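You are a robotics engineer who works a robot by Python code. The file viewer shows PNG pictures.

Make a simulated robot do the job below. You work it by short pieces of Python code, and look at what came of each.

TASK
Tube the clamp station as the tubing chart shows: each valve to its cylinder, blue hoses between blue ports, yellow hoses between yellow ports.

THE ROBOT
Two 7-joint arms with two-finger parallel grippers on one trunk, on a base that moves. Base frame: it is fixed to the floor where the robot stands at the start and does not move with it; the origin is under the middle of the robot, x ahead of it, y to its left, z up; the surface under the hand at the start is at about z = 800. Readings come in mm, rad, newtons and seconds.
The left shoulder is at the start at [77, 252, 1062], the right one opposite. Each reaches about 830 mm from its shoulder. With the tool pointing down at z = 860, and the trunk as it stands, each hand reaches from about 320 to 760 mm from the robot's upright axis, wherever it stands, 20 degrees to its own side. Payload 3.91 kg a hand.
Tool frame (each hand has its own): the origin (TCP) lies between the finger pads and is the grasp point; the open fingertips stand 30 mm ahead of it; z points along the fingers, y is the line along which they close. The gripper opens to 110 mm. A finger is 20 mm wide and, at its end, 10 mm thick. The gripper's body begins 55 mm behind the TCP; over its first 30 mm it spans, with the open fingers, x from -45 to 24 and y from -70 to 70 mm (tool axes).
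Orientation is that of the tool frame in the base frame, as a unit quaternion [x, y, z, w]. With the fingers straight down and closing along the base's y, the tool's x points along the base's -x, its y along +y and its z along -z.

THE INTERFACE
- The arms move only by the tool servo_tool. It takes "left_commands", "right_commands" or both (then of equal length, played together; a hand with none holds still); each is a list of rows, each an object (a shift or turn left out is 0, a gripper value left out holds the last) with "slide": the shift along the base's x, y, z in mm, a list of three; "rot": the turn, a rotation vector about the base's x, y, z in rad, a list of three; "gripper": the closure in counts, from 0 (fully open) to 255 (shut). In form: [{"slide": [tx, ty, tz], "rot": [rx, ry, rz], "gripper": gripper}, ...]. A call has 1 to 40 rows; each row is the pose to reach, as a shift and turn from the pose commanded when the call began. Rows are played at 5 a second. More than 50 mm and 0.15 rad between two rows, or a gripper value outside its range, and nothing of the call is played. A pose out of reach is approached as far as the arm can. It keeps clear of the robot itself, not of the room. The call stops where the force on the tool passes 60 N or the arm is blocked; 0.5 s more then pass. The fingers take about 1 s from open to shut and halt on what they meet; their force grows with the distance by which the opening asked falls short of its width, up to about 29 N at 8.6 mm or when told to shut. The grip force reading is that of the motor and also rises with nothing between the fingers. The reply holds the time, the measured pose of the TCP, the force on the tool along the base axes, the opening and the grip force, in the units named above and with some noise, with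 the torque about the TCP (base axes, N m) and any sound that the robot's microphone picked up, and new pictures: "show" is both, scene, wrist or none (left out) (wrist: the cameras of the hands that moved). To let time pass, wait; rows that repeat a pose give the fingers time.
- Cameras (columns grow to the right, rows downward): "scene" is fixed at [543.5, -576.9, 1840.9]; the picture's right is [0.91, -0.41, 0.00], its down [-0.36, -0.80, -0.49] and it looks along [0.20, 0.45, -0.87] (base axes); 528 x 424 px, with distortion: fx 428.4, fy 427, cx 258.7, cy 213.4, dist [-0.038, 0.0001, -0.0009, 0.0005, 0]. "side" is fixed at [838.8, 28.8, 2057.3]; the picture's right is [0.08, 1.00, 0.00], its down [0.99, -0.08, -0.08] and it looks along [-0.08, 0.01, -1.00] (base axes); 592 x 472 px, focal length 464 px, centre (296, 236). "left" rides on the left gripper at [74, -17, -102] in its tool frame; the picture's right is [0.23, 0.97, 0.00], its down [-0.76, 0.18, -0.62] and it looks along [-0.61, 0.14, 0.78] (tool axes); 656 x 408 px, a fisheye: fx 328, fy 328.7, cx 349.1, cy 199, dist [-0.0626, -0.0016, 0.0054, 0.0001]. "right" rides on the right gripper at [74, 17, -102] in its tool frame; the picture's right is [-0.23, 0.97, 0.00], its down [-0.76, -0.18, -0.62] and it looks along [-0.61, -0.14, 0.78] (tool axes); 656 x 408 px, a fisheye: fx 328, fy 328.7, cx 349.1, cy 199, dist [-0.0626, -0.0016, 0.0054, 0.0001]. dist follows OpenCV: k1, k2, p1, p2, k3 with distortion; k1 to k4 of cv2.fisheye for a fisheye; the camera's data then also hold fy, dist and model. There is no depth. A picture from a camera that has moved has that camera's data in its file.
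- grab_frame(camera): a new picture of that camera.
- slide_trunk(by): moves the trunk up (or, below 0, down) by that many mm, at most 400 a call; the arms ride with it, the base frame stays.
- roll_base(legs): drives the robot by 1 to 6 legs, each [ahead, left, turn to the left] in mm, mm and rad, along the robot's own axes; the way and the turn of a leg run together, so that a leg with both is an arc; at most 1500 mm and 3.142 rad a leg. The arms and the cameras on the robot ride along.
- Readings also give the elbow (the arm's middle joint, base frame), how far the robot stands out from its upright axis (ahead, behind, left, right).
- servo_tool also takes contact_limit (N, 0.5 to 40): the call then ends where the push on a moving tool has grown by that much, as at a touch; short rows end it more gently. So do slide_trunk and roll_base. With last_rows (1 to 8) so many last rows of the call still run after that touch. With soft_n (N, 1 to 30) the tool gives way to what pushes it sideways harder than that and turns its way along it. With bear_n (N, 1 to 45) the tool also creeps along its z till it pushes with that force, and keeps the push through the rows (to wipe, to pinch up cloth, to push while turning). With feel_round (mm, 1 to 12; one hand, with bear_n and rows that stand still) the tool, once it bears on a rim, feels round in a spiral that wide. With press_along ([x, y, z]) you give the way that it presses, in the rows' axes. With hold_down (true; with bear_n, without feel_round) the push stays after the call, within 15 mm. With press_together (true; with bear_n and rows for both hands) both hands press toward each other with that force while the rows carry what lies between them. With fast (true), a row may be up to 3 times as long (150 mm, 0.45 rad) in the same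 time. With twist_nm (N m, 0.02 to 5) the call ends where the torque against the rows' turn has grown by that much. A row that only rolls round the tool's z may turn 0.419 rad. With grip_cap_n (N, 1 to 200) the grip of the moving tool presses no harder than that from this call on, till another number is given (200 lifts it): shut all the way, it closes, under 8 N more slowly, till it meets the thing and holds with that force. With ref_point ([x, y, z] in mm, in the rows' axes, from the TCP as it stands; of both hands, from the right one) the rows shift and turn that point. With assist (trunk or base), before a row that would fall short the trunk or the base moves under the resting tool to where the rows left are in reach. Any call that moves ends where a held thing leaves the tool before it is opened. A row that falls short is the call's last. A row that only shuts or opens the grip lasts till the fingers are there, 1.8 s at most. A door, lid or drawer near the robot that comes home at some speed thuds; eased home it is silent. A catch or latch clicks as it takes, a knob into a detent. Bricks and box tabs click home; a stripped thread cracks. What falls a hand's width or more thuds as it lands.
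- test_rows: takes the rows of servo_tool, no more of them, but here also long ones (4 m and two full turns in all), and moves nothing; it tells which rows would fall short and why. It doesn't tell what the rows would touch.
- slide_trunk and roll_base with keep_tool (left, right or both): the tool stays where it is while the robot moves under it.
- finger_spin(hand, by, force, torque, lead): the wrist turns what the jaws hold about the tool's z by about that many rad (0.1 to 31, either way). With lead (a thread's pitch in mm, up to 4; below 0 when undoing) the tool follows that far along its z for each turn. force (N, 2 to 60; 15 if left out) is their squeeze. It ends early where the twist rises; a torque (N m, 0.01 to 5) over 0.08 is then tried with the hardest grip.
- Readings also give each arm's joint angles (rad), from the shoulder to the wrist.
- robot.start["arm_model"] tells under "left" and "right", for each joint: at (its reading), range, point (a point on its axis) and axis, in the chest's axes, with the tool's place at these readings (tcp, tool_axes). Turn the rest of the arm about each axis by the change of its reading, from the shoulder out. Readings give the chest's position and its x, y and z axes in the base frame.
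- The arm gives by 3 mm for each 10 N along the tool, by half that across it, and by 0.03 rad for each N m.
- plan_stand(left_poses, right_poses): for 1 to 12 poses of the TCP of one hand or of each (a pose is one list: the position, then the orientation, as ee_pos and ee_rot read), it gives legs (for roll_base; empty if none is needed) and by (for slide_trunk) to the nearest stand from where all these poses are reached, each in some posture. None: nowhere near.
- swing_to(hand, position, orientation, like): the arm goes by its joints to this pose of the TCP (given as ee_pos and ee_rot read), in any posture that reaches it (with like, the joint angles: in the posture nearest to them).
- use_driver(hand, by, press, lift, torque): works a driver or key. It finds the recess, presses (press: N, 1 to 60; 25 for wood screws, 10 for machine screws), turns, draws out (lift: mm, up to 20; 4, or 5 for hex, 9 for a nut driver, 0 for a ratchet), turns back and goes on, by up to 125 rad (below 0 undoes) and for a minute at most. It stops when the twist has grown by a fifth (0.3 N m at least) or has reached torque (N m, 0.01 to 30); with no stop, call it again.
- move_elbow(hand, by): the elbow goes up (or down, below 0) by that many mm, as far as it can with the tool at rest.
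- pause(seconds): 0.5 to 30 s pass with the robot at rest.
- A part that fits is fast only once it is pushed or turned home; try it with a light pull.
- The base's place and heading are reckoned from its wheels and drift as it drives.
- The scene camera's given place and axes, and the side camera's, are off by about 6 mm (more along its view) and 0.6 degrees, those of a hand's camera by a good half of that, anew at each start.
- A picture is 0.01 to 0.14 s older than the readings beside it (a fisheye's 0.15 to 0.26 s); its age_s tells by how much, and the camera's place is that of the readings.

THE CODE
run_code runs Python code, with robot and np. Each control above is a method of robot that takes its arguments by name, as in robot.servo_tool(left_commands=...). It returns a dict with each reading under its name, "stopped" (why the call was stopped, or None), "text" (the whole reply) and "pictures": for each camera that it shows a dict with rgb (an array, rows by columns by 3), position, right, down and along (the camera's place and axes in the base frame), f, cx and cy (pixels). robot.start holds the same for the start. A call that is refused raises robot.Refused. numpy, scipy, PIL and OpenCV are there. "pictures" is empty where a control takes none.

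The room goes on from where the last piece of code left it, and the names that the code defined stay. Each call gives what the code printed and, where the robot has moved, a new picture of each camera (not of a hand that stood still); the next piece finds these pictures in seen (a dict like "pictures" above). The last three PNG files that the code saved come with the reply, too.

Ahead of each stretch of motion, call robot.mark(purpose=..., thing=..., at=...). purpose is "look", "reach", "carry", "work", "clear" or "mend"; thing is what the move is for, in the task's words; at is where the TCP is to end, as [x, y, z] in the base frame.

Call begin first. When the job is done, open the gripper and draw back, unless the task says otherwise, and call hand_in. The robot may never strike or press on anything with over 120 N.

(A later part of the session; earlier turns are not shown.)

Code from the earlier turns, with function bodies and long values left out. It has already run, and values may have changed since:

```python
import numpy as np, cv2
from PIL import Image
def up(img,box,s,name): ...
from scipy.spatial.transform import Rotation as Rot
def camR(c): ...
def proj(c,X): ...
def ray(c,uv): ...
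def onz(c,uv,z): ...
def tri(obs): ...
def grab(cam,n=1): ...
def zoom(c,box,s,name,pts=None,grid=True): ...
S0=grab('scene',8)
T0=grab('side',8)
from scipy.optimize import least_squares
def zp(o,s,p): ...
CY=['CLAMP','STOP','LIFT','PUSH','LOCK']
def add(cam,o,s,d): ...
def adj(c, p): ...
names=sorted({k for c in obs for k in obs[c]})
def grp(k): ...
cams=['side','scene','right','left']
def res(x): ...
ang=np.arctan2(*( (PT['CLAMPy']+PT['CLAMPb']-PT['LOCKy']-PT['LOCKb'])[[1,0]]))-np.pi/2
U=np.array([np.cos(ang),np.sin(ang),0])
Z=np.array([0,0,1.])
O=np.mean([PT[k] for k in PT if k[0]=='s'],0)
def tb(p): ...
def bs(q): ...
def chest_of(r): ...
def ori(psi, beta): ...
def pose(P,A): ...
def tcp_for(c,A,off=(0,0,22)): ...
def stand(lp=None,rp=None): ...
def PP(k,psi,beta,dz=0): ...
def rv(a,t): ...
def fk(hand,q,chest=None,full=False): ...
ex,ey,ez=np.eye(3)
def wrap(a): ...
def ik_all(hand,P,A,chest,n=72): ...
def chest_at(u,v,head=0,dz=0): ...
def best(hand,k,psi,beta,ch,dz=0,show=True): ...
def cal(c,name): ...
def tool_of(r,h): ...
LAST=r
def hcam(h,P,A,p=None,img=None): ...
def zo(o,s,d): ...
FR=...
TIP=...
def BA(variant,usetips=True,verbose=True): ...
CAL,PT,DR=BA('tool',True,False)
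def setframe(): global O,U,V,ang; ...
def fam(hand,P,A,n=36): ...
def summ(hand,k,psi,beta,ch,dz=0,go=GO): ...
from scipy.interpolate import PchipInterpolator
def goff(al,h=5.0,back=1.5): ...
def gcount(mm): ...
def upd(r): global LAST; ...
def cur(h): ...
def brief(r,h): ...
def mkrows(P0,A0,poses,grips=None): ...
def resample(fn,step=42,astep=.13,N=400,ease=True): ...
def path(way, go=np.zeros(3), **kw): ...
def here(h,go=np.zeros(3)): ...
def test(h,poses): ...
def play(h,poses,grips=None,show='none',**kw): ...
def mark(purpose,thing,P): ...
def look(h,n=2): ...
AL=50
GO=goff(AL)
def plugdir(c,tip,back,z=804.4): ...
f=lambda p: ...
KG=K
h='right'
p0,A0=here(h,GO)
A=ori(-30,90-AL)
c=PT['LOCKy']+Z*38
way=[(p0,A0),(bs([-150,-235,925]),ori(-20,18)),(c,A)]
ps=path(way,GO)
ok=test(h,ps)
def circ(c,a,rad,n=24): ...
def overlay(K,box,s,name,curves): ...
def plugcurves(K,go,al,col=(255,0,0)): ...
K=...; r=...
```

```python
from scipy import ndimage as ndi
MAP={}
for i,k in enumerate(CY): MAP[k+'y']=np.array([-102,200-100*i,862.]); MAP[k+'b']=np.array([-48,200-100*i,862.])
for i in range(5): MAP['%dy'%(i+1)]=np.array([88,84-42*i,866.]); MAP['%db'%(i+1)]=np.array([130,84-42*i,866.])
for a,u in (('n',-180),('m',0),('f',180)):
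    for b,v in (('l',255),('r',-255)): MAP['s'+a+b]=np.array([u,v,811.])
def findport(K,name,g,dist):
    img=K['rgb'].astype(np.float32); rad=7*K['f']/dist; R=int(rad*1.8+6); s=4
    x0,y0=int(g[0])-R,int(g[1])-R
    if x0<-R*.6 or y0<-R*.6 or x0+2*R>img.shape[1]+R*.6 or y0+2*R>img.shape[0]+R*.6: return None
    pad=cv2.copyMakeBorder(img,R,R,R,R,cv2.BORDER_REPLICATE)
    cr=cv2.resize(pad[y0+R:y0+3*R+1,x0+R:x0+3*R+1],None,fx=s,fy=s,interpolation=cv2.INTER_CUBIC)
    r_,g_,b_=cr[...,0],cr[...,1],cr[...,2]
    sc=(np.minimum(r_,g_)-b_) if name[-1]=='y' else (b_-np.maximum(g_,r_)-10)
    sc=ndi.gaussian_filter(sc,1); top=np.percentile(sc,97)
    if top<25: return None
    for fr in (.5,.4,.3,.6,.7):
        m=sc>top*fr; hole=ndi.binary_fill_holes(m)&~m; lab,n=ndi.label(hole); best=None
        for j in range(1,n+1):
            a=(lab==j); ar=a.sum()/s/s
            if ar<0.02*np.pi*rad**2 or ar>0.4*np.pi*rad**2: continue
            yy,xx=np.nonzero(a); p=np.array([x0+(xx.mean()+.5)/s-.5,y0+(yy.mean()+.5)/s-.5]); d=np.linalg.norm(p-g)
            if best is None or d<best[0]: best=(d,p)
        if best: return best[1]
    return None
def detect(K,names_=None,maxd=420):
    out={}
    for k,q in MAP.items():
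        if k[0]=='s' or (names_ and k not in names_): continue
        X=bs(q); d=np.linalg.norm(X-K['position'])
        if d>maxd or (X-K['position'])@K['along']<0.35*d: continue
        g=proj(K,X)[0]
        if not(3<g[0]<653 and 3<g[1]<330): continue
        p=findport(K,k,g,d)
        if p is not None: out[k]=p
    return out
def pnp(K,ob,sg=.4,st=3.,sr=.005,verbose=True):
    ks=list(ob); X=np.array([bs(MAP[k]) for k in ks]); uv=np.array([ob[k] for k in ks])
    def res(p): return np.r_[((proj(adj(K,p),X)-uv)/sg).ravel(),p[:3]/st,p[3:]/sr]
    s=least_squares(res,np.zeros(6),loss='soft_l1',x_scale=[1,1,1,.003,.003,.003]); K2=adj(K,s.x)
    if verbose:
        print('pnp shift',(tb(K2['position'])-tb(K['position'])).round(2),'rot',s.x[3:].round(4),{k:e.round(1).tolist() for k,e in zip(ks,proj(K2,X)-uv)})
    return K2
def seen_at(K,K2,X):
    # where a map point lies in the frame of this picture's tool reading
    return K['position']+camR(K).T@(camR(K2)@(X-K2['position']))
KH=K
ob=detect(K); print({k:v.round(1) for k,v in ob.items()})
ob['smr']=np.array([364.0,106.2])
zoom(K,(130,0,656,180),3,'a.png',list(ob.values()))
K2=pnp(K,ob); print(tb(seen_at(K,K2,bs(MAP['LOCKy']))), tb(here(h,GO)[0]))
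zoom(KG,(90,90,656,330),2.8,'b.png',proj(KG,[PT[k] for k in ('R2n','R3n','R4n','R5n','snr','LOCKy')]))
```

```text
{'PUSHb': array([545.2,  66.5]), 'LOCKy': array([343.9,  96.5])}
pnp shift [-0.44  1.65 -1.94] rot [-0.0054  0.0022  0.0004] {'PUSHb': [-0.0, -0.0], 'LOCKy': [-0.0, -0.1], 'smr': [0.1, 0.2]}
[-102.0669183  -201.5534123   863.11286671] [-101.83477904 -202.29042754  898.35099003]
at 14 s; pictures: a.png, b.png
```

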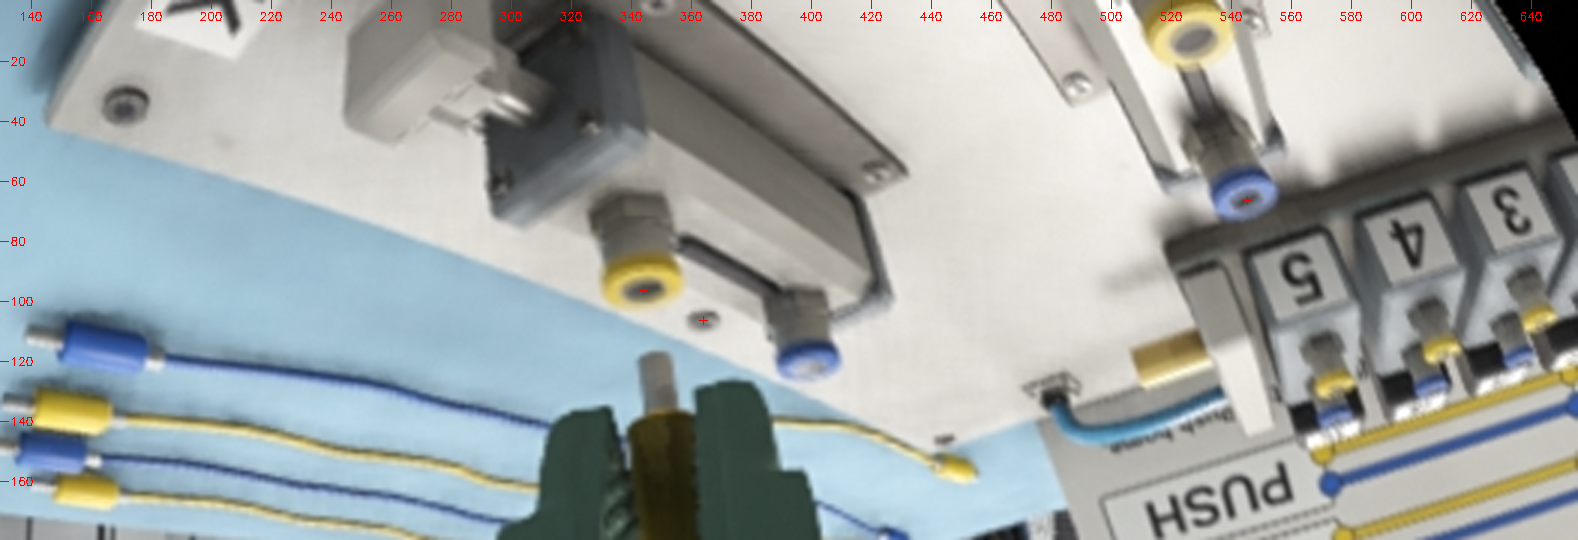

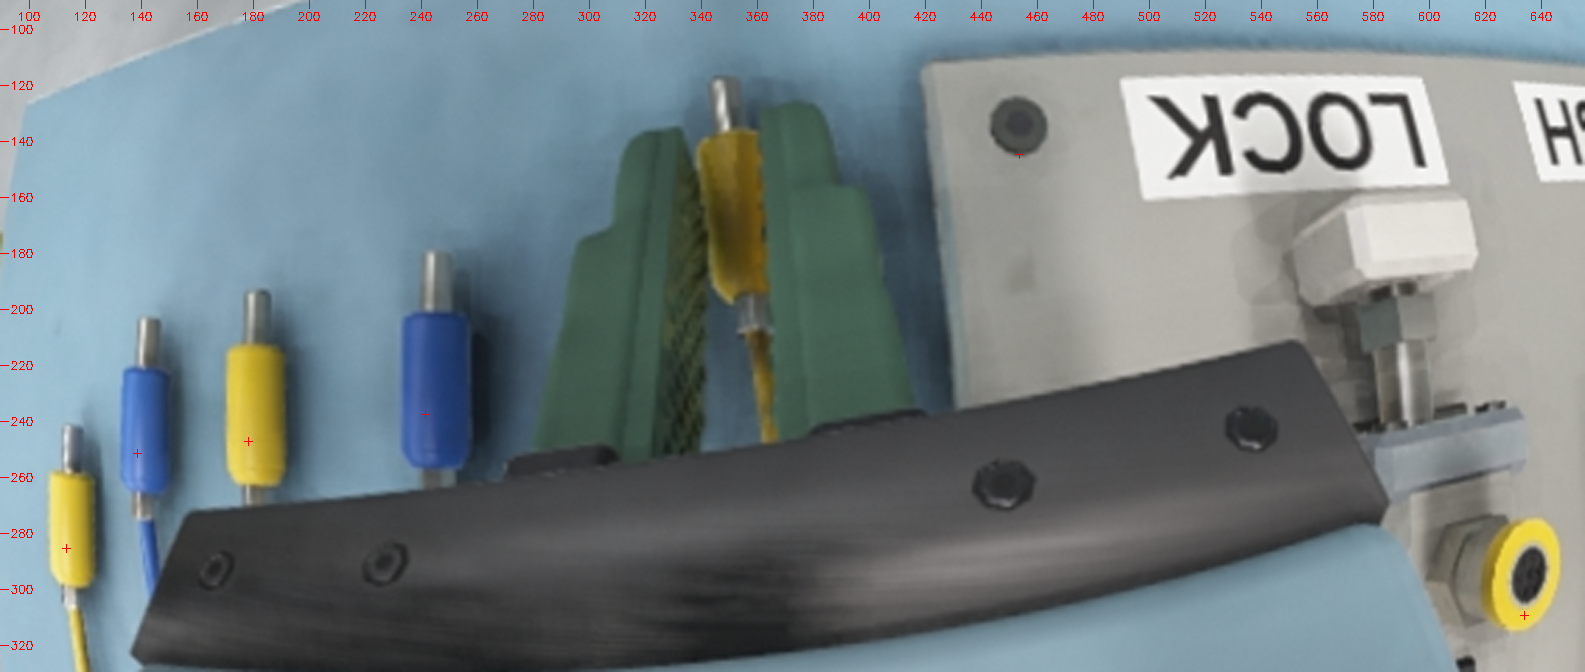

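```python
o=zo((130,0),3,{'snr':(125,105),'PUSHy':(1193,38),'LOCKb':(808,364),'sfr':(945,440),'5y':(1335,386),'4y':(1442,351),'3y':(1541,319),'R2n':(105,345),'R3n':(73,412),'R4n':(52,452),'R5n':(86,492)}); o.update(ob)
FR.append(dict(cam='right',c=KH['given'],st=1,tool=KH['tool'],obs=o,sg=.4))
FR.append(dict(cam='right',c=KG['given'],st=1,tool=KG['tool'],sg=.5,obs=zo((90,90),2.8,{'snr':(1019,124),'LOCKy':(1529,574),'R2n':(436,391),'R3n':(256,416),'R4n':(146,430),'R5n':(72,530)})))
plugs=[k for k in names if k not in MAP]
def BA2(intr=True,se=2.,sr=.003):
    nh=[i for i,f in enumerate(FR) if 'tool' in f]
    x0=np.r_[np.zeros(24),[811,806,866,862],O[0],O[1],ang,[9.4,30],np.zeros(6),np.ravel([tb(PT[k])[:2] for k in plugs]),np.zeros(6*len(nh))]
    n1=39; n0=n1+2*len(plugs)
    def icam(c,x,h):
        j=33+3*(h=='left'); c=dict(c); c['f']=328*(1+x[j]); c['fy']=328.7*(1+x[j]); c['cx']=349.1+x[j+1]; c['cy']=199+x[j+2]; return c
    def res(x):
        r=[(x[31]-10)/.7,(x[32]-30)/.5,(x[25]-806)/.7]; XY=x[n1:n0].reshape(-1,2); Rz=rv(ez,x[30]); o=np.array([x[28],x[29],0])
        r+=list(x[33:39]/np.array([.01,2,2,.01,2,2])/(1 if intr else 1e-3))
        for i,c in enumerate(cams): r+=list(x[6*i:6*i+6]/(np.array([4,4,7,.007,.007,.007])*(1 if i<2 else .55)))
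        for j,f in enumerate(FR):
            i=cams.index(f['cam']); p=x[6*i:6*i+6]
            ks=list(f['obs']); X=np.array([[*(MAP[k][:2] if k in MAP else XY[plugs.index(k)]),x[24+grp(k)]] for k in ks])@Rz.T+o
            if 'tool' in f:
                e=x[n0+6*nh.index(j):][:6]; r+=list(e/np.array([se,se,se,sr,sr,sr]))
                P,A=f['tool']; cc=icam(hcam(f['cam'],P+e[:3],Rot.from_rotvec(e[3:]).as_matrix()@A,p),x,f['cam'])
            else: cc=adj(f['c'],p)
            r+=list(((proj(cc,X)-np.array([f['obs'][k] for k in ks]))/f.get('sg',.25)).ravel())
        for h in TIP:
            i=cams.index(h); w=x[31]; cc=icam(hcam(h,np.zeros(3),np.eye(3),x[6*i:6*i+6]),x,h)
            r+=list(((proj(cc,[[w,-55,x[32]],[-w,-55,x[32]],[w,55,x[32]],[-w,55,x[32]]])-TIP[h])/.5).ravel())
        return np.array(r)
    s=least_squares(res,x0,loss='soft_l1',x_scale='jac'); x=s.x
    print('cost',s.cost,'z',x[24:28].round(1),'O',x[28:31].round(4),'tip',x[31:33].round(2),'intr',x[33:39].round(3))
    for i,c in enumerate(cams): print('  ',c,x[6*i:6*i+3].round(2),x[6*i+3:6*i+6].round(4))
    print(x[n0:].reshape(-1,6).round(3))
    return x
xa=BA2(False); xb=BA2(True)
```

```text
cost 106.75306946938296 z [810.7 805.4 865.5 861.8] O [685.0683  26.9918   0.2382] tip [ 9.43 29.68] intr [-0.  0.  0. -0.  0. -0.]
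   side [ 0.51 -0.79 -3.81] [-0.0043  0.0109  0.0048]
   scene [ 1.76  1.59 -0.51] [ 0.0018 -0.0076  0.0049]
   right [-0.55  0.05 -1.93] [-0.0029  0.0002 -0.004 ]
   left [-0.51  0.23 -1.04] [-0.0013  0.0008  0.0021]
[[ 0.505  0.972  1.436  0.    -0.001 -0.001]
 [-0.672  0.754 -0.049  0.003  0.     0.002]
 [-0.169 -1.055  2.065  0.001  0.     0.001]
 [-0.943 -0.613  0.823 -0.    -0.001 -0.001]
 [-0.737  0.98  -1.085 -0.001 -0.     0.   ]
 [ 4.028 -0.631  1.29  -0.003 -0.001 -0.001]]
cost 102.60662019723857 z [810.9 805.6 865.8 862.1] O [684.7156  27.1244   0.2383] tip [ 9.43 29.73] intr [-0.003  1.225  0.599 -0.002  0.35  -0.424]
   side [ 0.58 -1.35 -4.48] [-0.0045  0.011   0.0048]
   scene [ 1.24  1.45 -1.23] [ 0.0017 -0.0075  0.005 ]
   right [-0.53  0.04 -1.43] [-0.0047  0.004  -0.0036]
   left [-0.62  0.05 -0.57] [-0.0009  0.0025  0.0022]
[[ 0.45   0.823  0.943  0.001 -0.001 -0.   ]
 [-0.32   0.643 -0.455  0.003  0.     0.002]
 [-0.247 -0.976  1.698  0.001  0.001  0.001]
 [-0.67  -0.766  0.403  0.001 -0.001 -0.   ]
 [-0.931  1.109 -0.77  -0.001 -0.    -0.   ]
 [ 3.643 -0.495  1.617 -0.002 -0.001 -0.001]]
at 14 s; pictures: none, as the robot has not moved
```

```python
x=xa; CAL={c:x[6*i:6*i+6] for i,c in enumerate(cams)}; O=np.array([x[28],x[29],0]); ang=x[30]
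U=np.array([np.cos(ang),np.sin(ang),0]); V=np.array([-np.sin(ang),np.cos(ang),0])
for k in MAP: MAP[k][2]=x[24+grp(k)]
for i,k in enumerate(plugs): PT[k]=bs([*x[39+2*i:41+2*i],x[25]])
for k in MAP: PT[k]=bs(MAP[k])
Ts=adj(T0,CAL['side']); Ss=adj(S0,CAL['scene'])
def recal(K,h): k=hcam(h,*K['tool'],CAL[h],K['rgb']); k['tool']=K['tool']; k['given']=K['given']; return k
def axes(al): a=np.radians(al); return np.array([np.cos(a),0,np.sin(a)]),np.array([np.sin(a),0,-np.cos(a)])
def inhand(h,uv,al,dn=0):
    c=hcam(h,np.zeros(3),np.eye(3),CAL[h]); a,n=axes(al); d=ray(c,uv)[0]; o=c['position']
    return o+d*((goff(al)@n+dn-o@n)/(d@n))
K=recal(KH,h); K2=pnp(K,o:= {k:v for k,v in FR[-2]['obs'].items() if k in MAP})
port=seen_at(K,K2,bs(MAP['LOCKy'])); TIPT=inhand(h,(348.3,119.7),AL,-0.4)
print('tip in tool',TIPT,(TIPT-GO)@axes(AL)[0],'tip',tb(here(h,TIPT)[0]),'port',tb(port))
A=ori(-30,90-AL)
mark('work','yellow hose into LOCK yellow port',tcp_for(port-Z*12,A,TIPT))
ps=[(tcp_for(port+Z*d,A,TIPT),A) for d in (8,4,1,-2,-5,-8,-11,-14)]
r=play(h,ps,contact_limit=7)
print(tb(here(h,TIPT)[0])-tb(port))
K=look(h); zoom(K,(280,60,430,230),7,'a.png')
```

```text
pnp shift [-0.4   0.8  -1.35] rot [-0.0002  0.0014  0.    ] {'snr': [-0.4, 0.1], 'PUSHy': [-0.1, 0.1], 'LOCKb': [0.4, 0.7], 'sfr': [0.1, -0.3], '5y': [0.2, -0.1], '4y': [0.1, 0.2], '3y': [-0.4, 0.5], 'PUSHb': [-0.2, -0.7], 'LOCKy': [0.1, -0.7], 'smr': [0.1, 0.1]}
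tip in tool [ 8.65114369  0.57786359 44.35618574] 21.98216271300298 tip [-100.51983624 -201.66735251  876.37287984] port [-101.75486119 -200.94940325  863.0989985 ]
t 15.5 stop: stopped in row 5 (right hand): the force on the tool changed by as much as was asked; the commanded pose now lies on the row's line, as far along as the tool got | tcp [-120.5 -190.1  904.6] F [-0.2, -0.2, 0.9]  w 11.7 gf 28.7 elb [-213. -419. 1153.] q [ 2.53  0.65 -2.    2.42  1.11 -1.68  2.3 ] chest z 1068.1
   >> right joints allow a turn about the tool's z of: [0.873, -5.411]
   >> stopped in row 5 (right hand): the force on the tool changed by as much as was asked; the commanded pose now lies on the row's line, as far along as the tool got
   err [ 0.4  0.5 16. ] [-0.002 -0.001 -0.002]
[0.44789713 0.25906235 1.98811082]
at 15 s; pictures: scene, right, side, a.png
```

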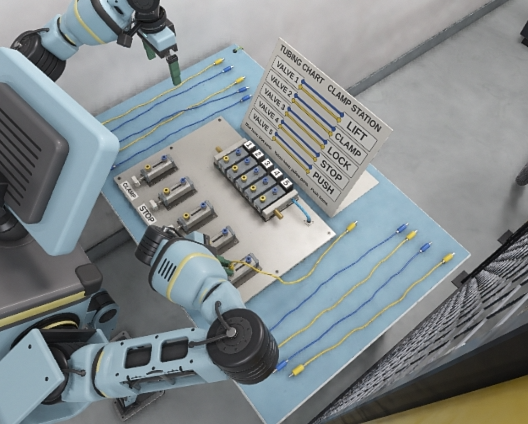

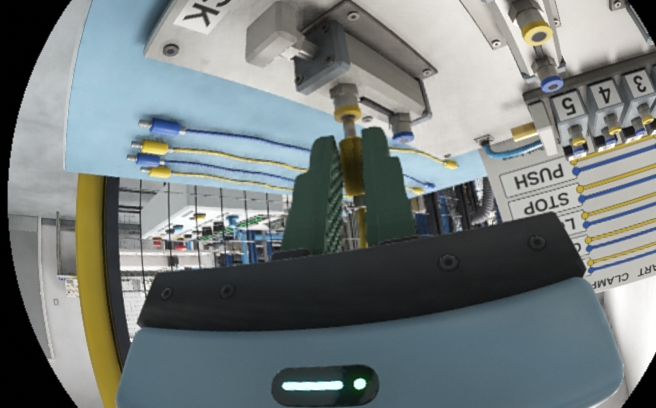

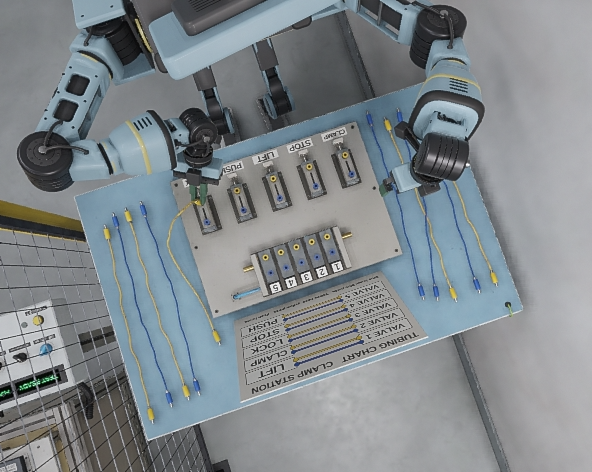

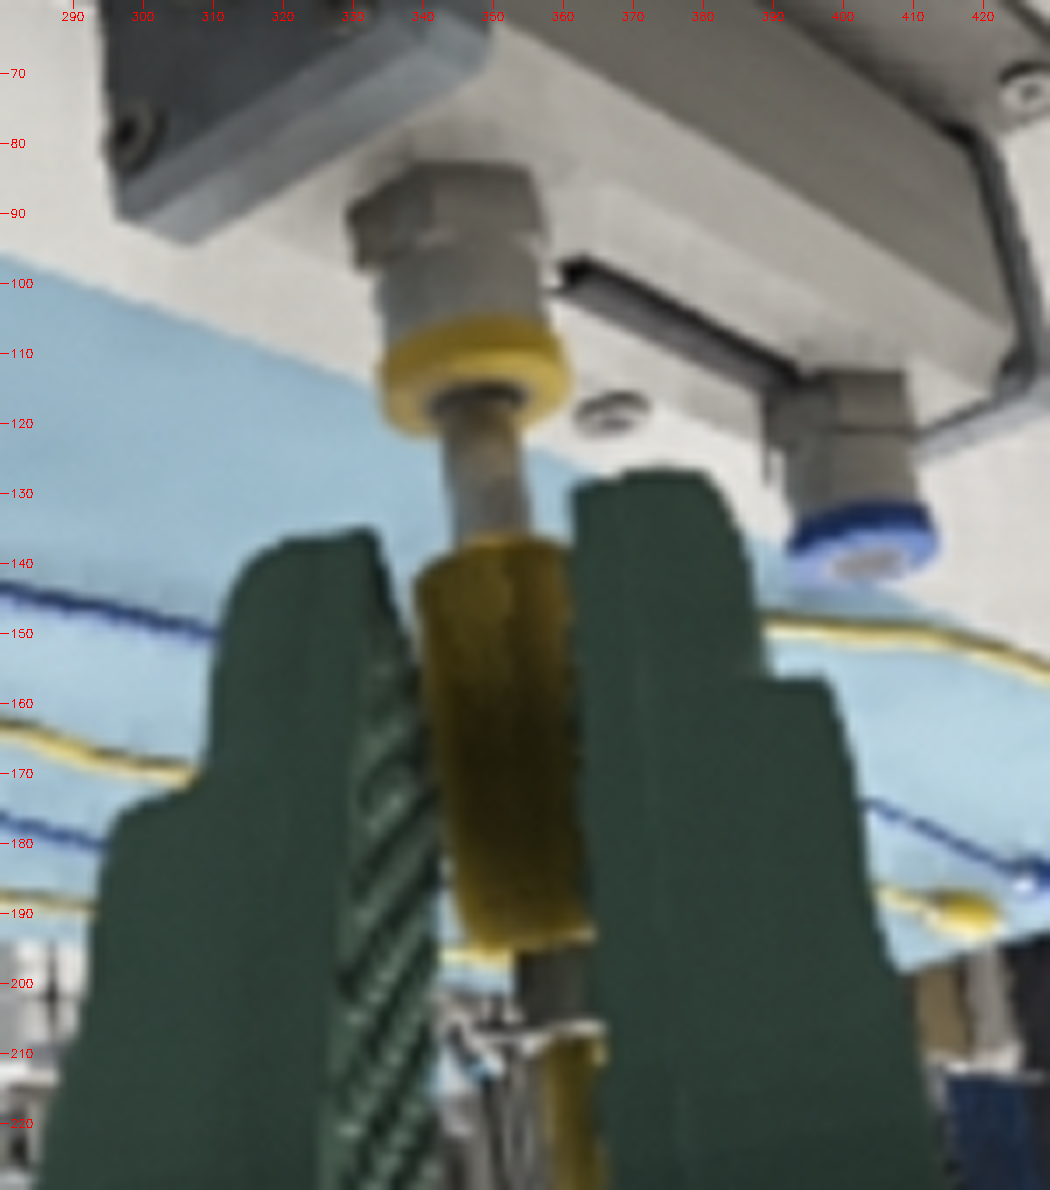

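```python
tipA=here(h,TIPT)[0]
r=upd(robot.servo_tool(right_commands=[{'slide':[0,0,0]}]*2,bear_n=18,press_along=[0,0,-1],feel_round=3)); brief(r,h)
print(tb(here(h,TIPT)[0])-tb(port), r['right_moment'])
K=look(h); zoom(K,(280,60,430,230),7,'a.png')
```

```text
t 22.4 stop: stopped in row 2 (right hand): it sank and bears again, or is held from two sides; the commanded pose is now the measured one | tcp [-124.3 -186.8  890.9] F [-1.5, 0.8, 1.4] [-0.31, -0.61, 8.09] w 11.7 gf 29.2 elb [-200. -404. 1138.] q [ 2.47  0.59 -2.02  2.44  1.03 -1.76  2.39] chest z 1068.1
   >> right joints allow a turn about the tool's z of: [0.698, -5.585]
   >> the right tool went since the first touch: [-4.3, 2.4, -13.1]
   >> heard: snap
   >> stopped in row 2 (right hand): it sank and bears again, or is held from two sides; the commanded pose is now the measured one
[ -1.30613352   1.61005278 -10.10571507] [0.07, 0.12, 0.0]
at 22 s; pictures: scene, right, side, a.png
```

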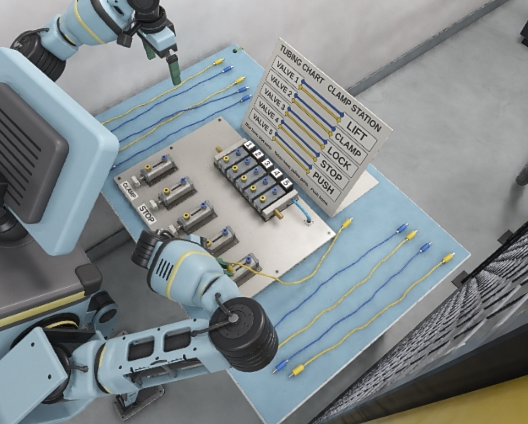

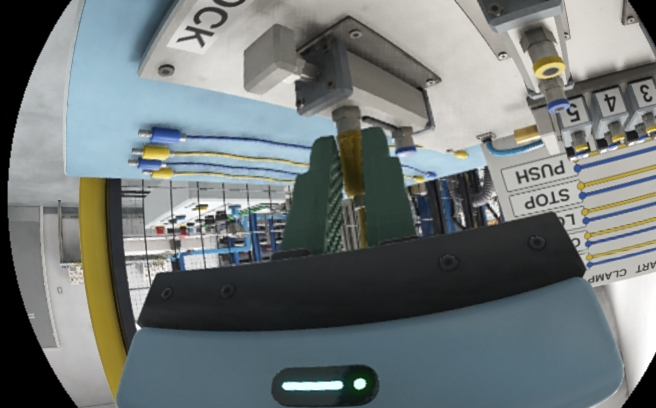

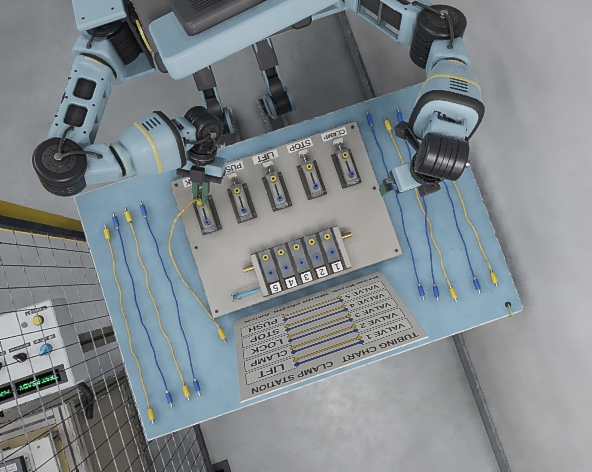

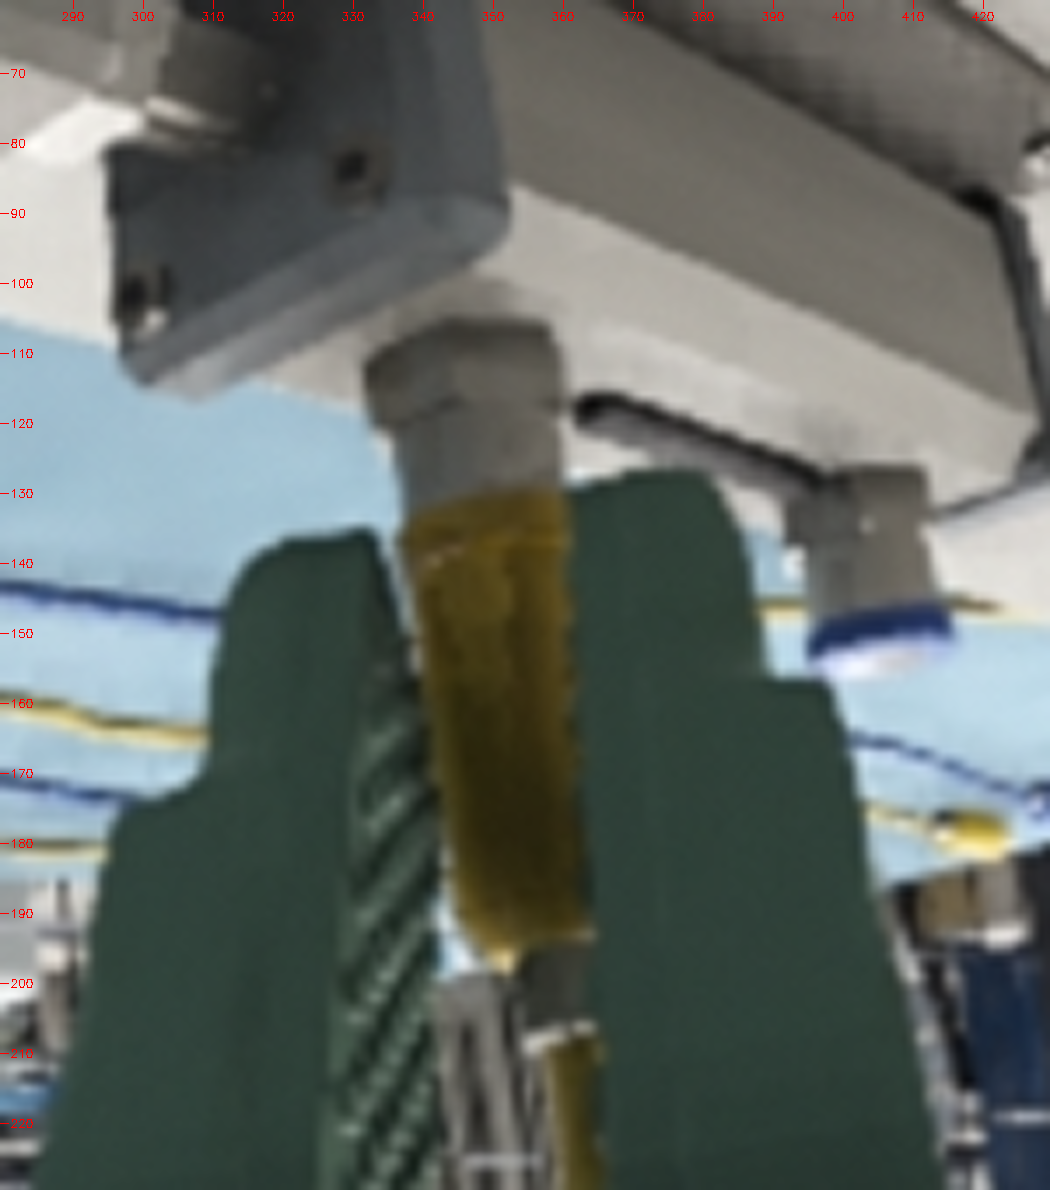

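```python
P,A=cur(h); d=A.T@(-Z); print('axis in tool',d,np.degrees(np.arctan2(d[2],d[0])),np.degrees(np.arcsin(d[1])))
print(Rot.from_matrix(ori(-30,40).T@A).as_rotvec())
K2=pnp(K,{**detect(K,['PUSHy','PUSHb']),'snr':np.array([167.,70.]),'LOCKb':np.array([405.5,153.5])})
pp=seen_at(K,K2,bs(MAP['LOCKy'])); q=A.T@(pp-P); print('port in tool',q,(q-GO)@axes(AL)[0],(q-GO)@axes(AL)[1])
T=grab('side',3); S=grab('scene',3)
zoom(T,(150,180,290,370),6,'a.png'); zoom(S,(220,170,400,310),6,'b.png'); zoom(K,(130,0,656,200),3,'c.png',proj(K2,[bs(q) for q in MAP.values()]))
```

```text
axis in tool [0.69503095 0.0097486  0.71891372] 45.96768408025826 0.5585624420984904
[ 0.01881999 -0.0702906   0.00632251]
pnp shift [-1.55  0.87 -1.38] rot [-0.001   0.0021 -0.0005] {'PUSHy': [-0.2, 0.0], 'snr': [-0.2, -0.1], 'LOCKb': [1.0, 0.1]}
port in tool [-0.40443726  0.22782718 39.20567719] 12.21582903531296 -4.026294383488328
at 22 s; pictures: a.png, b.png, c.png
```

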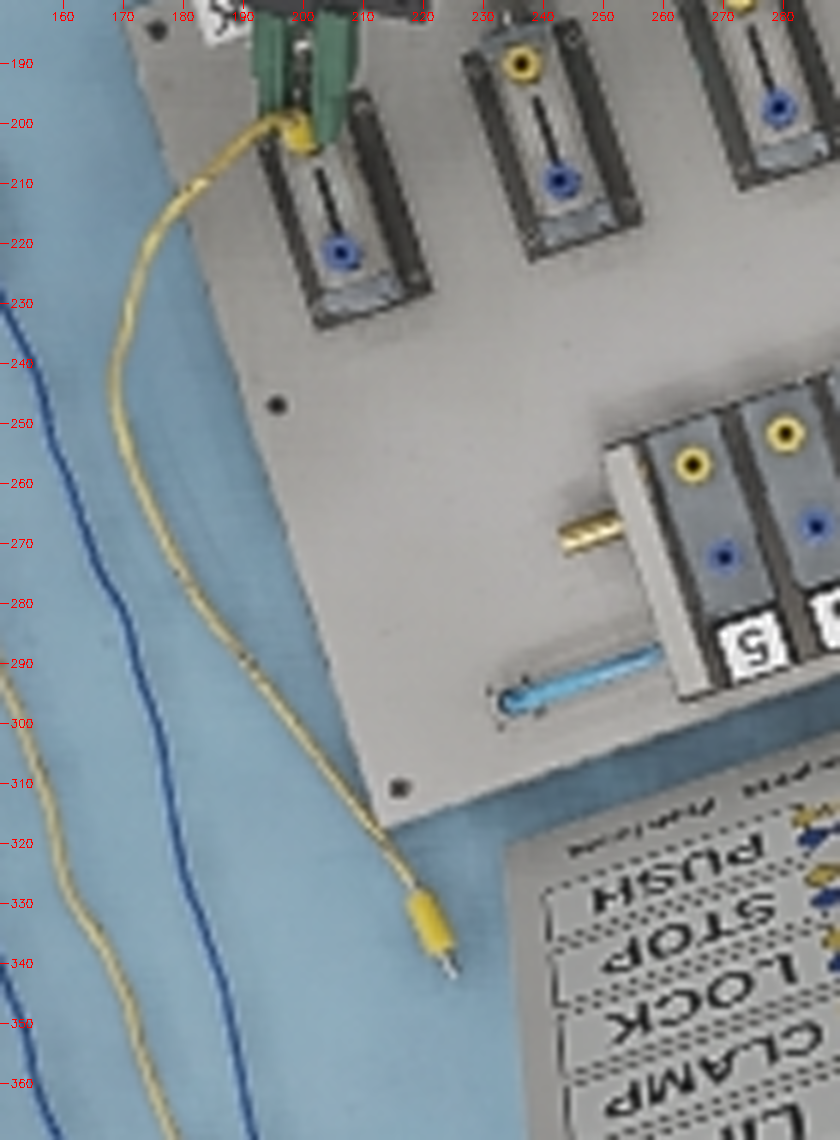

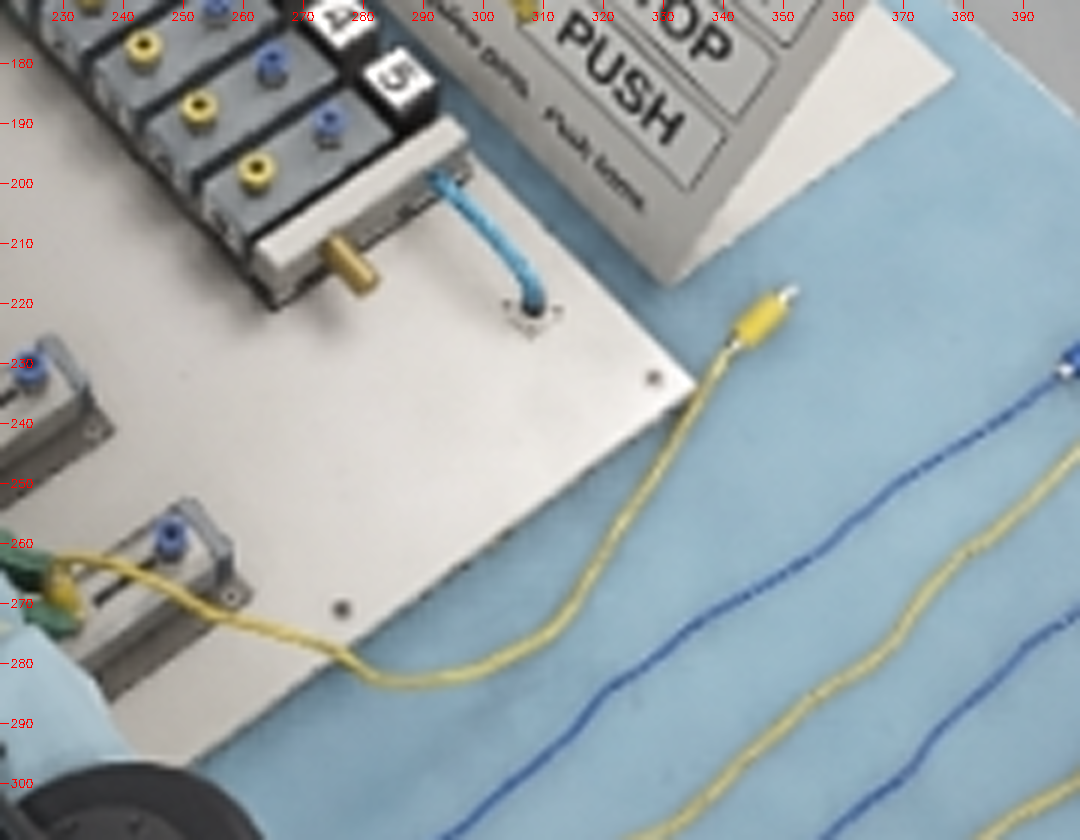

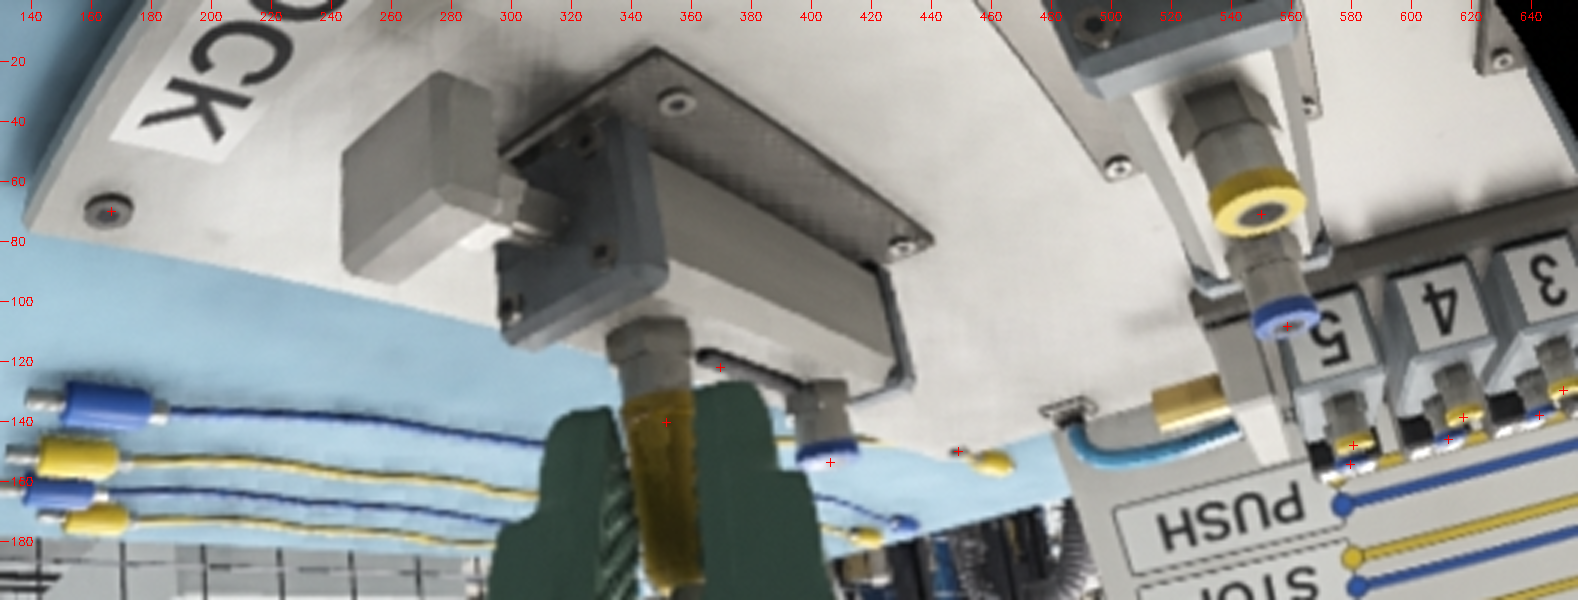

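```python
KS=K
mark('work','yellow hose in LOCK yellow port, light pull',cur(h)[0])
r=upd(robot.servo_tool(right_commands=[{'slide':[0,0,1.0]},{'slide':[0,0,2.0]},{'slide':[0,0,2.0]},{'slide':[0,0,2.0]}])); brief(r,h)
K=look(h); zoom(K,(280,60,430,230),5,'a.png')
T=grab('side',3); Tc=adj(T,CAL['side']); S=grab('scene',3); Sc=adj(S,CAL['scene'])
print(tri([(Tc,zp((150,180),6,(431,921))),(Sc,zp((220,170),6,(761,318)))])[0]@np.array([U,V,Z]).T-O@np.array([U,V,Z]).T)
print(plugdir(Tc,zp((150,180),6,(455,976)),zp((150,180),6,(413,881))))
```

```text
t 23.2 stop: None | tcp [-124.1 -187.   891.1] F [-2.0, 2.2, -2.3] [-2.34, 1.28, -2.89] w 11.7 gf 29.2 elb [-204. -406. 1139.] q [ 2.47  0.59 -2.01  2.44  1.04 -1.76  2.38] chest z 1068.1
   >> right joints allow a turn about the tool's z of: [0.698, -5.585]
[ 240.74845665 -260.5829891   807.11019171]
(np.float64(6.09750917607352), np.float64(45.93108963230857))
at 23 s; pictures: scene, side, a.png
```

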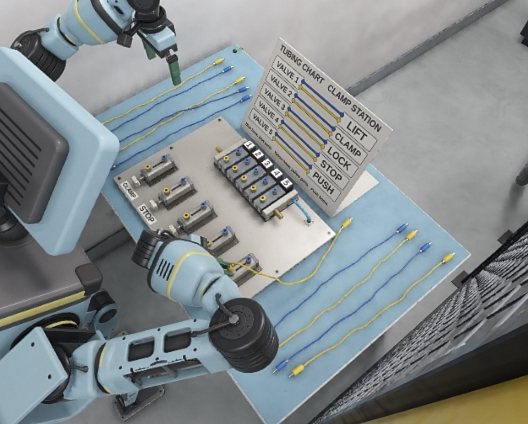

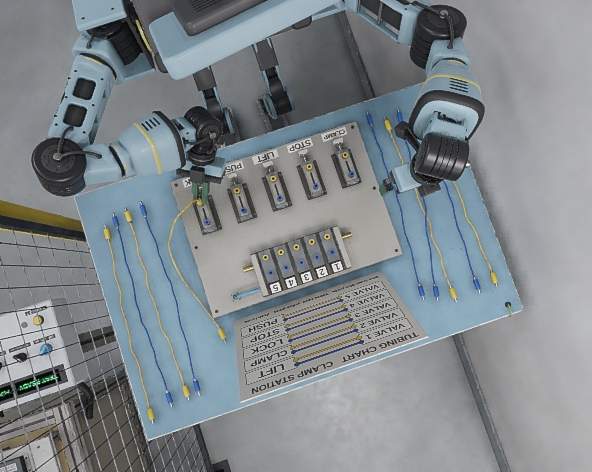

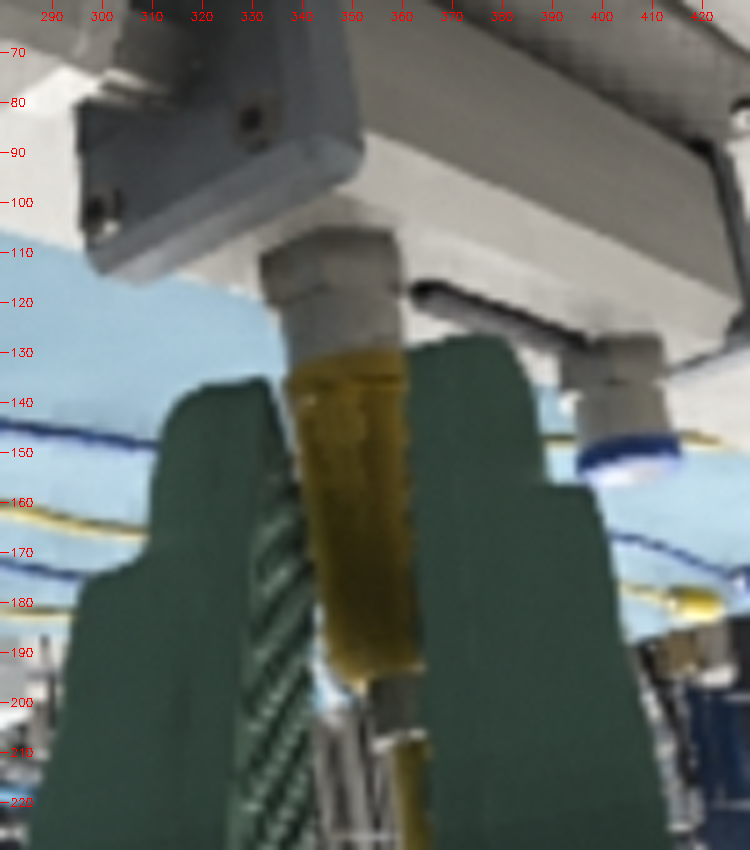

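```python
FR.append(dict(cam='right',c=KS['given'],st=1,tool=KS['tool'],sg=.4,obs=zo((130,0),3,{'snr':(108,210),'PUSHy':(1262,214),'PUSHb':(1288,325),'LOCKb':(829,461),'sfr':(958,451),'R2n':(109,405),'R3n':(78,457),'R4n':(58,493),'R5n':(97,519)})))
TIPX=[('right',30.3,1,-1,(313.5,139.3)),('right',30.3,1,1,(381.5,125)),('right',30.3,-1,-1,(323.7,170)),('right',11.8,1,-1,(332.6,135)),('right',11.8,1,1,(361.2,128.8))]
for hh in TIP:
    for (sx,sy),uv in zip(((1,-1),(-1,-1),(1,1),(-1,1)),TIP[hh]): TIPX.append((hh,110,sx,sy,tuple(uv)))
def BA3(se=2.,sr=.003):
    nh=[i for i,f in enumerate(FR) if 'tool' in f]
    x0=np.r_[np.concatenate([CAL[c] for c in cams]),[811,806,866,862],O[0],O[1],ang,[9.4,30],1.5,np.zeros(5),np.ravel([tb(PT[k])[:2] for k in plugs]),np.zeros(6*len(nh))]
    n1=39; n0=n1+2*len(plugs)
    def res(x):
        r=[(x[31]-10)/.7,(x[32]-30)/.3,(x[25]-806)/.7,*x[34:39]]; XY=x[n1:n0].reshape(-1,2); Rz=rv(ez,x[30]); o=np.array([x[28],x[29],0])
        for i,c in enumerate(cams): r+=list(x[6*i:6*i+6]/(np.array([4,4,7,.007,.007,.007])*(1 if i<2 else .55)))
        for j,f in enumerate(FR):
            i=cams.index(f['cam']); p=x[6*i:6*i+6]
            ks=list(f['obs']); X=np.array([[*(MAP[k][:2] if k in MAP else XY[plugs.index(k)]),x[24+grp(k)]] for k in ks])@Rz.T+o
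            if 'tool' in f:
                e=x[n0+6*nh.index(j):][:6]; r+=list(e/np.array([se,se,se,sr,sr,sr]))
                P,A=f['tool']; cc=hcam(f['cam'],P+e[:3],Rot.from_rotvec(e[3:]).as_matrix()@A,p)
            else: cc=adj(f['c'],p)
            r+=list(((proj(cc,X)-np.array([f['obs'][k] for k in ks]))/f.get('sg',.25)).ravel())
        for hh,w,sx,sy,uv in TIPX:
            i=cams.index(hh); cc=hcam(hh,np.zeros(3),np.eye(3),x[6*i:6*i+6])
            r+=list((proj(cc,[sx*x[31],sy*(w+x[33])/2,x[32]])[0]-uv)/.4)
        return np.array(r)
    s=least_squares(res,x0,loss='soft_l1',x_scale='jac'); x=s.x
    print('cost',s.cost,'z',x[24:28].round(1),'O',x[28:31].round(4),'tip',x[31:34].round(2))
    for i,c in enumerate(cams): print('  ',c,x[6*i:6*i+3].round(2),x[6*i+3:6*i+6].round(4))
    print(x[n0:].reshape(-1,6).round(3))
    return x
def adopt(x):
    global CAL,O,ang,U,V,Ts,Ss
    CAL={c:x[6*i:6*i+6] for i,c in enumerate(cams)}; O=np.array([x[28],x[29],0]); ang=x[30]
    U=np.array([np.cos(ang),np.sin(ang),0]); V=np.array([-np.sin(ang),np.cos(ang),0])
    for k in MAP: MAP[k][2]=x[24+grp(k)]
    for i,k in enumerate(plugs): PT[k]=bs([*x[39+2*i:41+2*i],x[25]])
    for k in MAP: PT[k]=bs(MAP[k])
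    Ts=adj(T0,CAL['side']); Ss=adj(S0,CAL['scene'])
xc=BA3(); adopt(xc)
K=recal(KS,h); K2=pnp(K,{k:v for k,v in FR[-1]['obs'].items() if k in MAP}); P,A=K['tool']
q=A.T@(seen_at(K,K2,bs(MAP['LOCKy']))-P); print('port in tool',q,(q-GO)@axes(AL)[0],(q-GO)@axes(AL)[1])
K=recal(KH,h); K2=pnp(K,{k:v for k,v in FR[4+2]['obs'].items() if k in MAP}); print(tb(seen_at(K,K2,bs(MAP['LOCKy']))))
```

```text
cost 118.53499761134017 z [811.6 806.1 866.4 862.7] O [683.8034  27.1272   0.2385] tip [ 9.53 30.03  1.95]
   side [ 0.17 -1.91 -4.57] [-0.0042  0.0113  0.0044]
   scene [ 1.17  1.29 -1.44] [ 0.0016 -0.0081  0.0047]
   right [-0.71  0.23 -4.2 ] [-0.0032  0.0008 -0.0045]
   left [-0.6   0.47 -3.29] [-0.0008  0.0011  0.0021]
[[ 0.471  1.413  0.558  0.    -0.001 -0.001]
 [-0.688  0.462 -1.039  0.003  0.     0.001]
 [-0.247 -0.353  1.234  0.001  0.001  0.001]
 [-0.968 -0.557 -0.184  0.    -0.    -0.001]
 [ 0.137  0.248 -0.869 -0.    -0.     0.   ]
 [ 2.35  -0.822 -0.061 -0.004 -0.001  0.   ]
 [-0.077  0.131 -0.871 -0.002 -0.001 -0.001]]
pnp shift [ 0.03  0.02 -1.2 ] rot [-0.0017  0.0008 -0.0008] {'snr': [0.0, -0.0], 'PUSHy': [-0.0, -0.2], 'PUSHb': [-0.1, 0.1], 'LOCKb': [0.1, 0.3], 'sfr': [-0.0, -0.1]}
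port in tool [ 1.26735869  0.11915294 36.65594005] 11.337226785504443 -1.1066849531586807
pnp shift [ 0.28 -0.04 -1.03] rot [0.0002 0.001  0.0005] {'snr': [-0.4, 0.1], 'PUSHy': [-0.1, 0.1], 'LOCKb': [0.4, 0.7], 'sfr': [0.1, -0.3], '5y': [0.2, -0.1], '4y': [0.1, 0.2], '3y': [-0.4, 0.5], 'PUSHb': [-0.2, -0.7], 'LOCKy': [0.1, -0.7], 'smr': [0.1, 0.1]}
[-102.39099398 -200.11431367  863.77411025]
at 23 s; pictures: none, as the robot has not moved
```

```python
def ori3(az,tilt,g): return ori(az,tilt)@rv(ez,np.radians(g))
def angles(A,gref=0,azref=0):
    z=A[:,2]; tilt=np.degrees(np.arccos(-z[2])); az=np.degrees(np.arctan2(z@V,z@U)); az+=360*round((azref-az)/360)
    M=ori(az,tilt).T@A; g=np.degrees(np.arctan2(M[1,0],M[0,0])); g+=360*round((gref-g)/360); return az,tilt,g
def pb(A,psiref=0):
    # (psi,beta,lean) with A = Rz(psi) Ry(-beta) Rx(lean) R0
    M=rv(ez,-ang)@A@np.diag([-1.,1,-1]); e=np.degrees(Rot.from_matrix(M).as_euler('ZYX')); e[0]+=360*round((psiref-e[0])/360)
    return np.array([e[0],-e[1],e[2]])
def oriL(psi,beta,lean=0): return rv(ez,ang)@Rot.from_euler('ZYX',np.radians([psi,-beta,lean])).as_matrix()@np.diag([-1.,1,-1])
def path2(way,go,fo,**kw):
    # way: rows of table u,v,z and three angles for fo
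    W=np.array(way,float); As=[fo(*w[3:]) for w in W]
    seg=[max(np.linalg.norm(W[i+1,:3]-W[i,:3]),320*np.radians(np.abs(W[i+1,3:]-W[i,3:]).max()),1e-2) for i in range(len(W)-1)]
    t=np.r_[0,np.cumsum(seg)]; t/=t[-1]; f=PchipInterpolator(t,W,axis=0)
    def fn(s):
        w=f(min(s,t[-1])); A=fo(*w[3:]); return bs(w[:3])-A@go,A
    return resample(fn,**kw)
def track(hand,poses,verbose=True):
    # nearest-posture guess along the path, with the range of elbow places
    q=np.array(LAST[hand+'_joint angles']); out=[]
    for i,(P,A) in enumerate(poses):
        sols=ik_all(hand,P,A,chest_of(LAST),72)
        if not sols: out.append('%d:NONE'%i); continue
        s=min(sols,key=lambda s:np.sum((s[0]-q)**2*[3,3,1,1,.5,.5,.5])+4*max(0,.15-s[1])**2*10); j=np.abs(s[0]-q).max(); q=s[0]
        if i%3==0 or i==len(poses)-1 or j>.5: out.append('%d: elb %s mg %.2f jump %.2f q %s'%(i,tb(s[2]).round(0),s[1],j,q.round(1)))
    print('\n'.join(out))
h='right'; p0,A0=here(h,GO); t0=tb(p0); a0=angles(A0); print(t0,a0)
far=np.array([242,-260.6,806])
bk=tb(p0-A0[:,2]*14+Z*8)
way=[[*t0,*a0],[*bk,a0[0],a0[1]-2,0],[-90,-205,955,-25,36,-15],[20,-230,975,-10,36,-90],[170,-255,930,2,44,-160],[*(far+[0,0,28]),6,50,-180]]
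ps=path2(way,GO,ori3); track(h,ps); ok=test(h,ps)
```

```text
[-103.69886236 -199.1587333   874.95654906] (np.float64(-31.6505724798436), np.float64(43.67825778871443), np.float64(-0.8879268830626275))
0: elb [-207. -407. 1154.] mg 0.07 jump 0.10 q [ 2.5  0.6 -2.   2.4  1.1 -1.8  2.4]
3: elb [-249. -453. 1176.] mg 0.14 jump 0.18 q [ 2.6  0.8 -1.8  2.4  1.3 -1.6  1.8]
6: elb [-267. -464. 1189.] mg 0.20 jump 0.16 q [ 2.7  0.8 -1.9  2.3  1.3 -1.5  1.3]
9: elb [-277. -468. 1197.] mg 0.17 jump 0.16 q [ 2.8  0.8 -2.   2.2  1.3 -1.4  0.8]
12: elb [-281. -468. 1202.] mg 0.14 jump 0.16 q [ 2.8  0.8 -2.1  2.1  1.3 -1.3  0.3]
15: elb [-278. -464. 1204.] mg 0.13 jump 0.16 q [ 2.8  0.8 -2.1  2.   1.3 -1.2 -0.1]
18: elb [-271. -458. 1203.] mg 0.15 jump 0.15 q [ 2.8  0.8 -2.2  1.9  1.4 -1.1 -0.6]
21: elb [-259. -451. 1195.] mg 0.20 jump 0.14 q [ 2.8  0.8 -2.2  1.8  1.3 -1.  -1. ]
24: elb [-241. -440. 1180.] mg 0.29 jump 0.14 q [ 2.7  0.7 -2.2  1.6  1.3 -0.9 -1.5]
27: elb [-216. -423. 1152.] mg 0.37 jump 0.14 q [ 2.5  0.6 -2.2  1.4  1.3 -0.7 -1.9]
30: elb [-181. -378. 1109.] mg 0.21 jump 0.07 q [ 2.4  0.5 -2.4  1.2  1.2 -0.4 -2.1]
test 31 every row is in reach
at 23 s; pictures: scene, side
```

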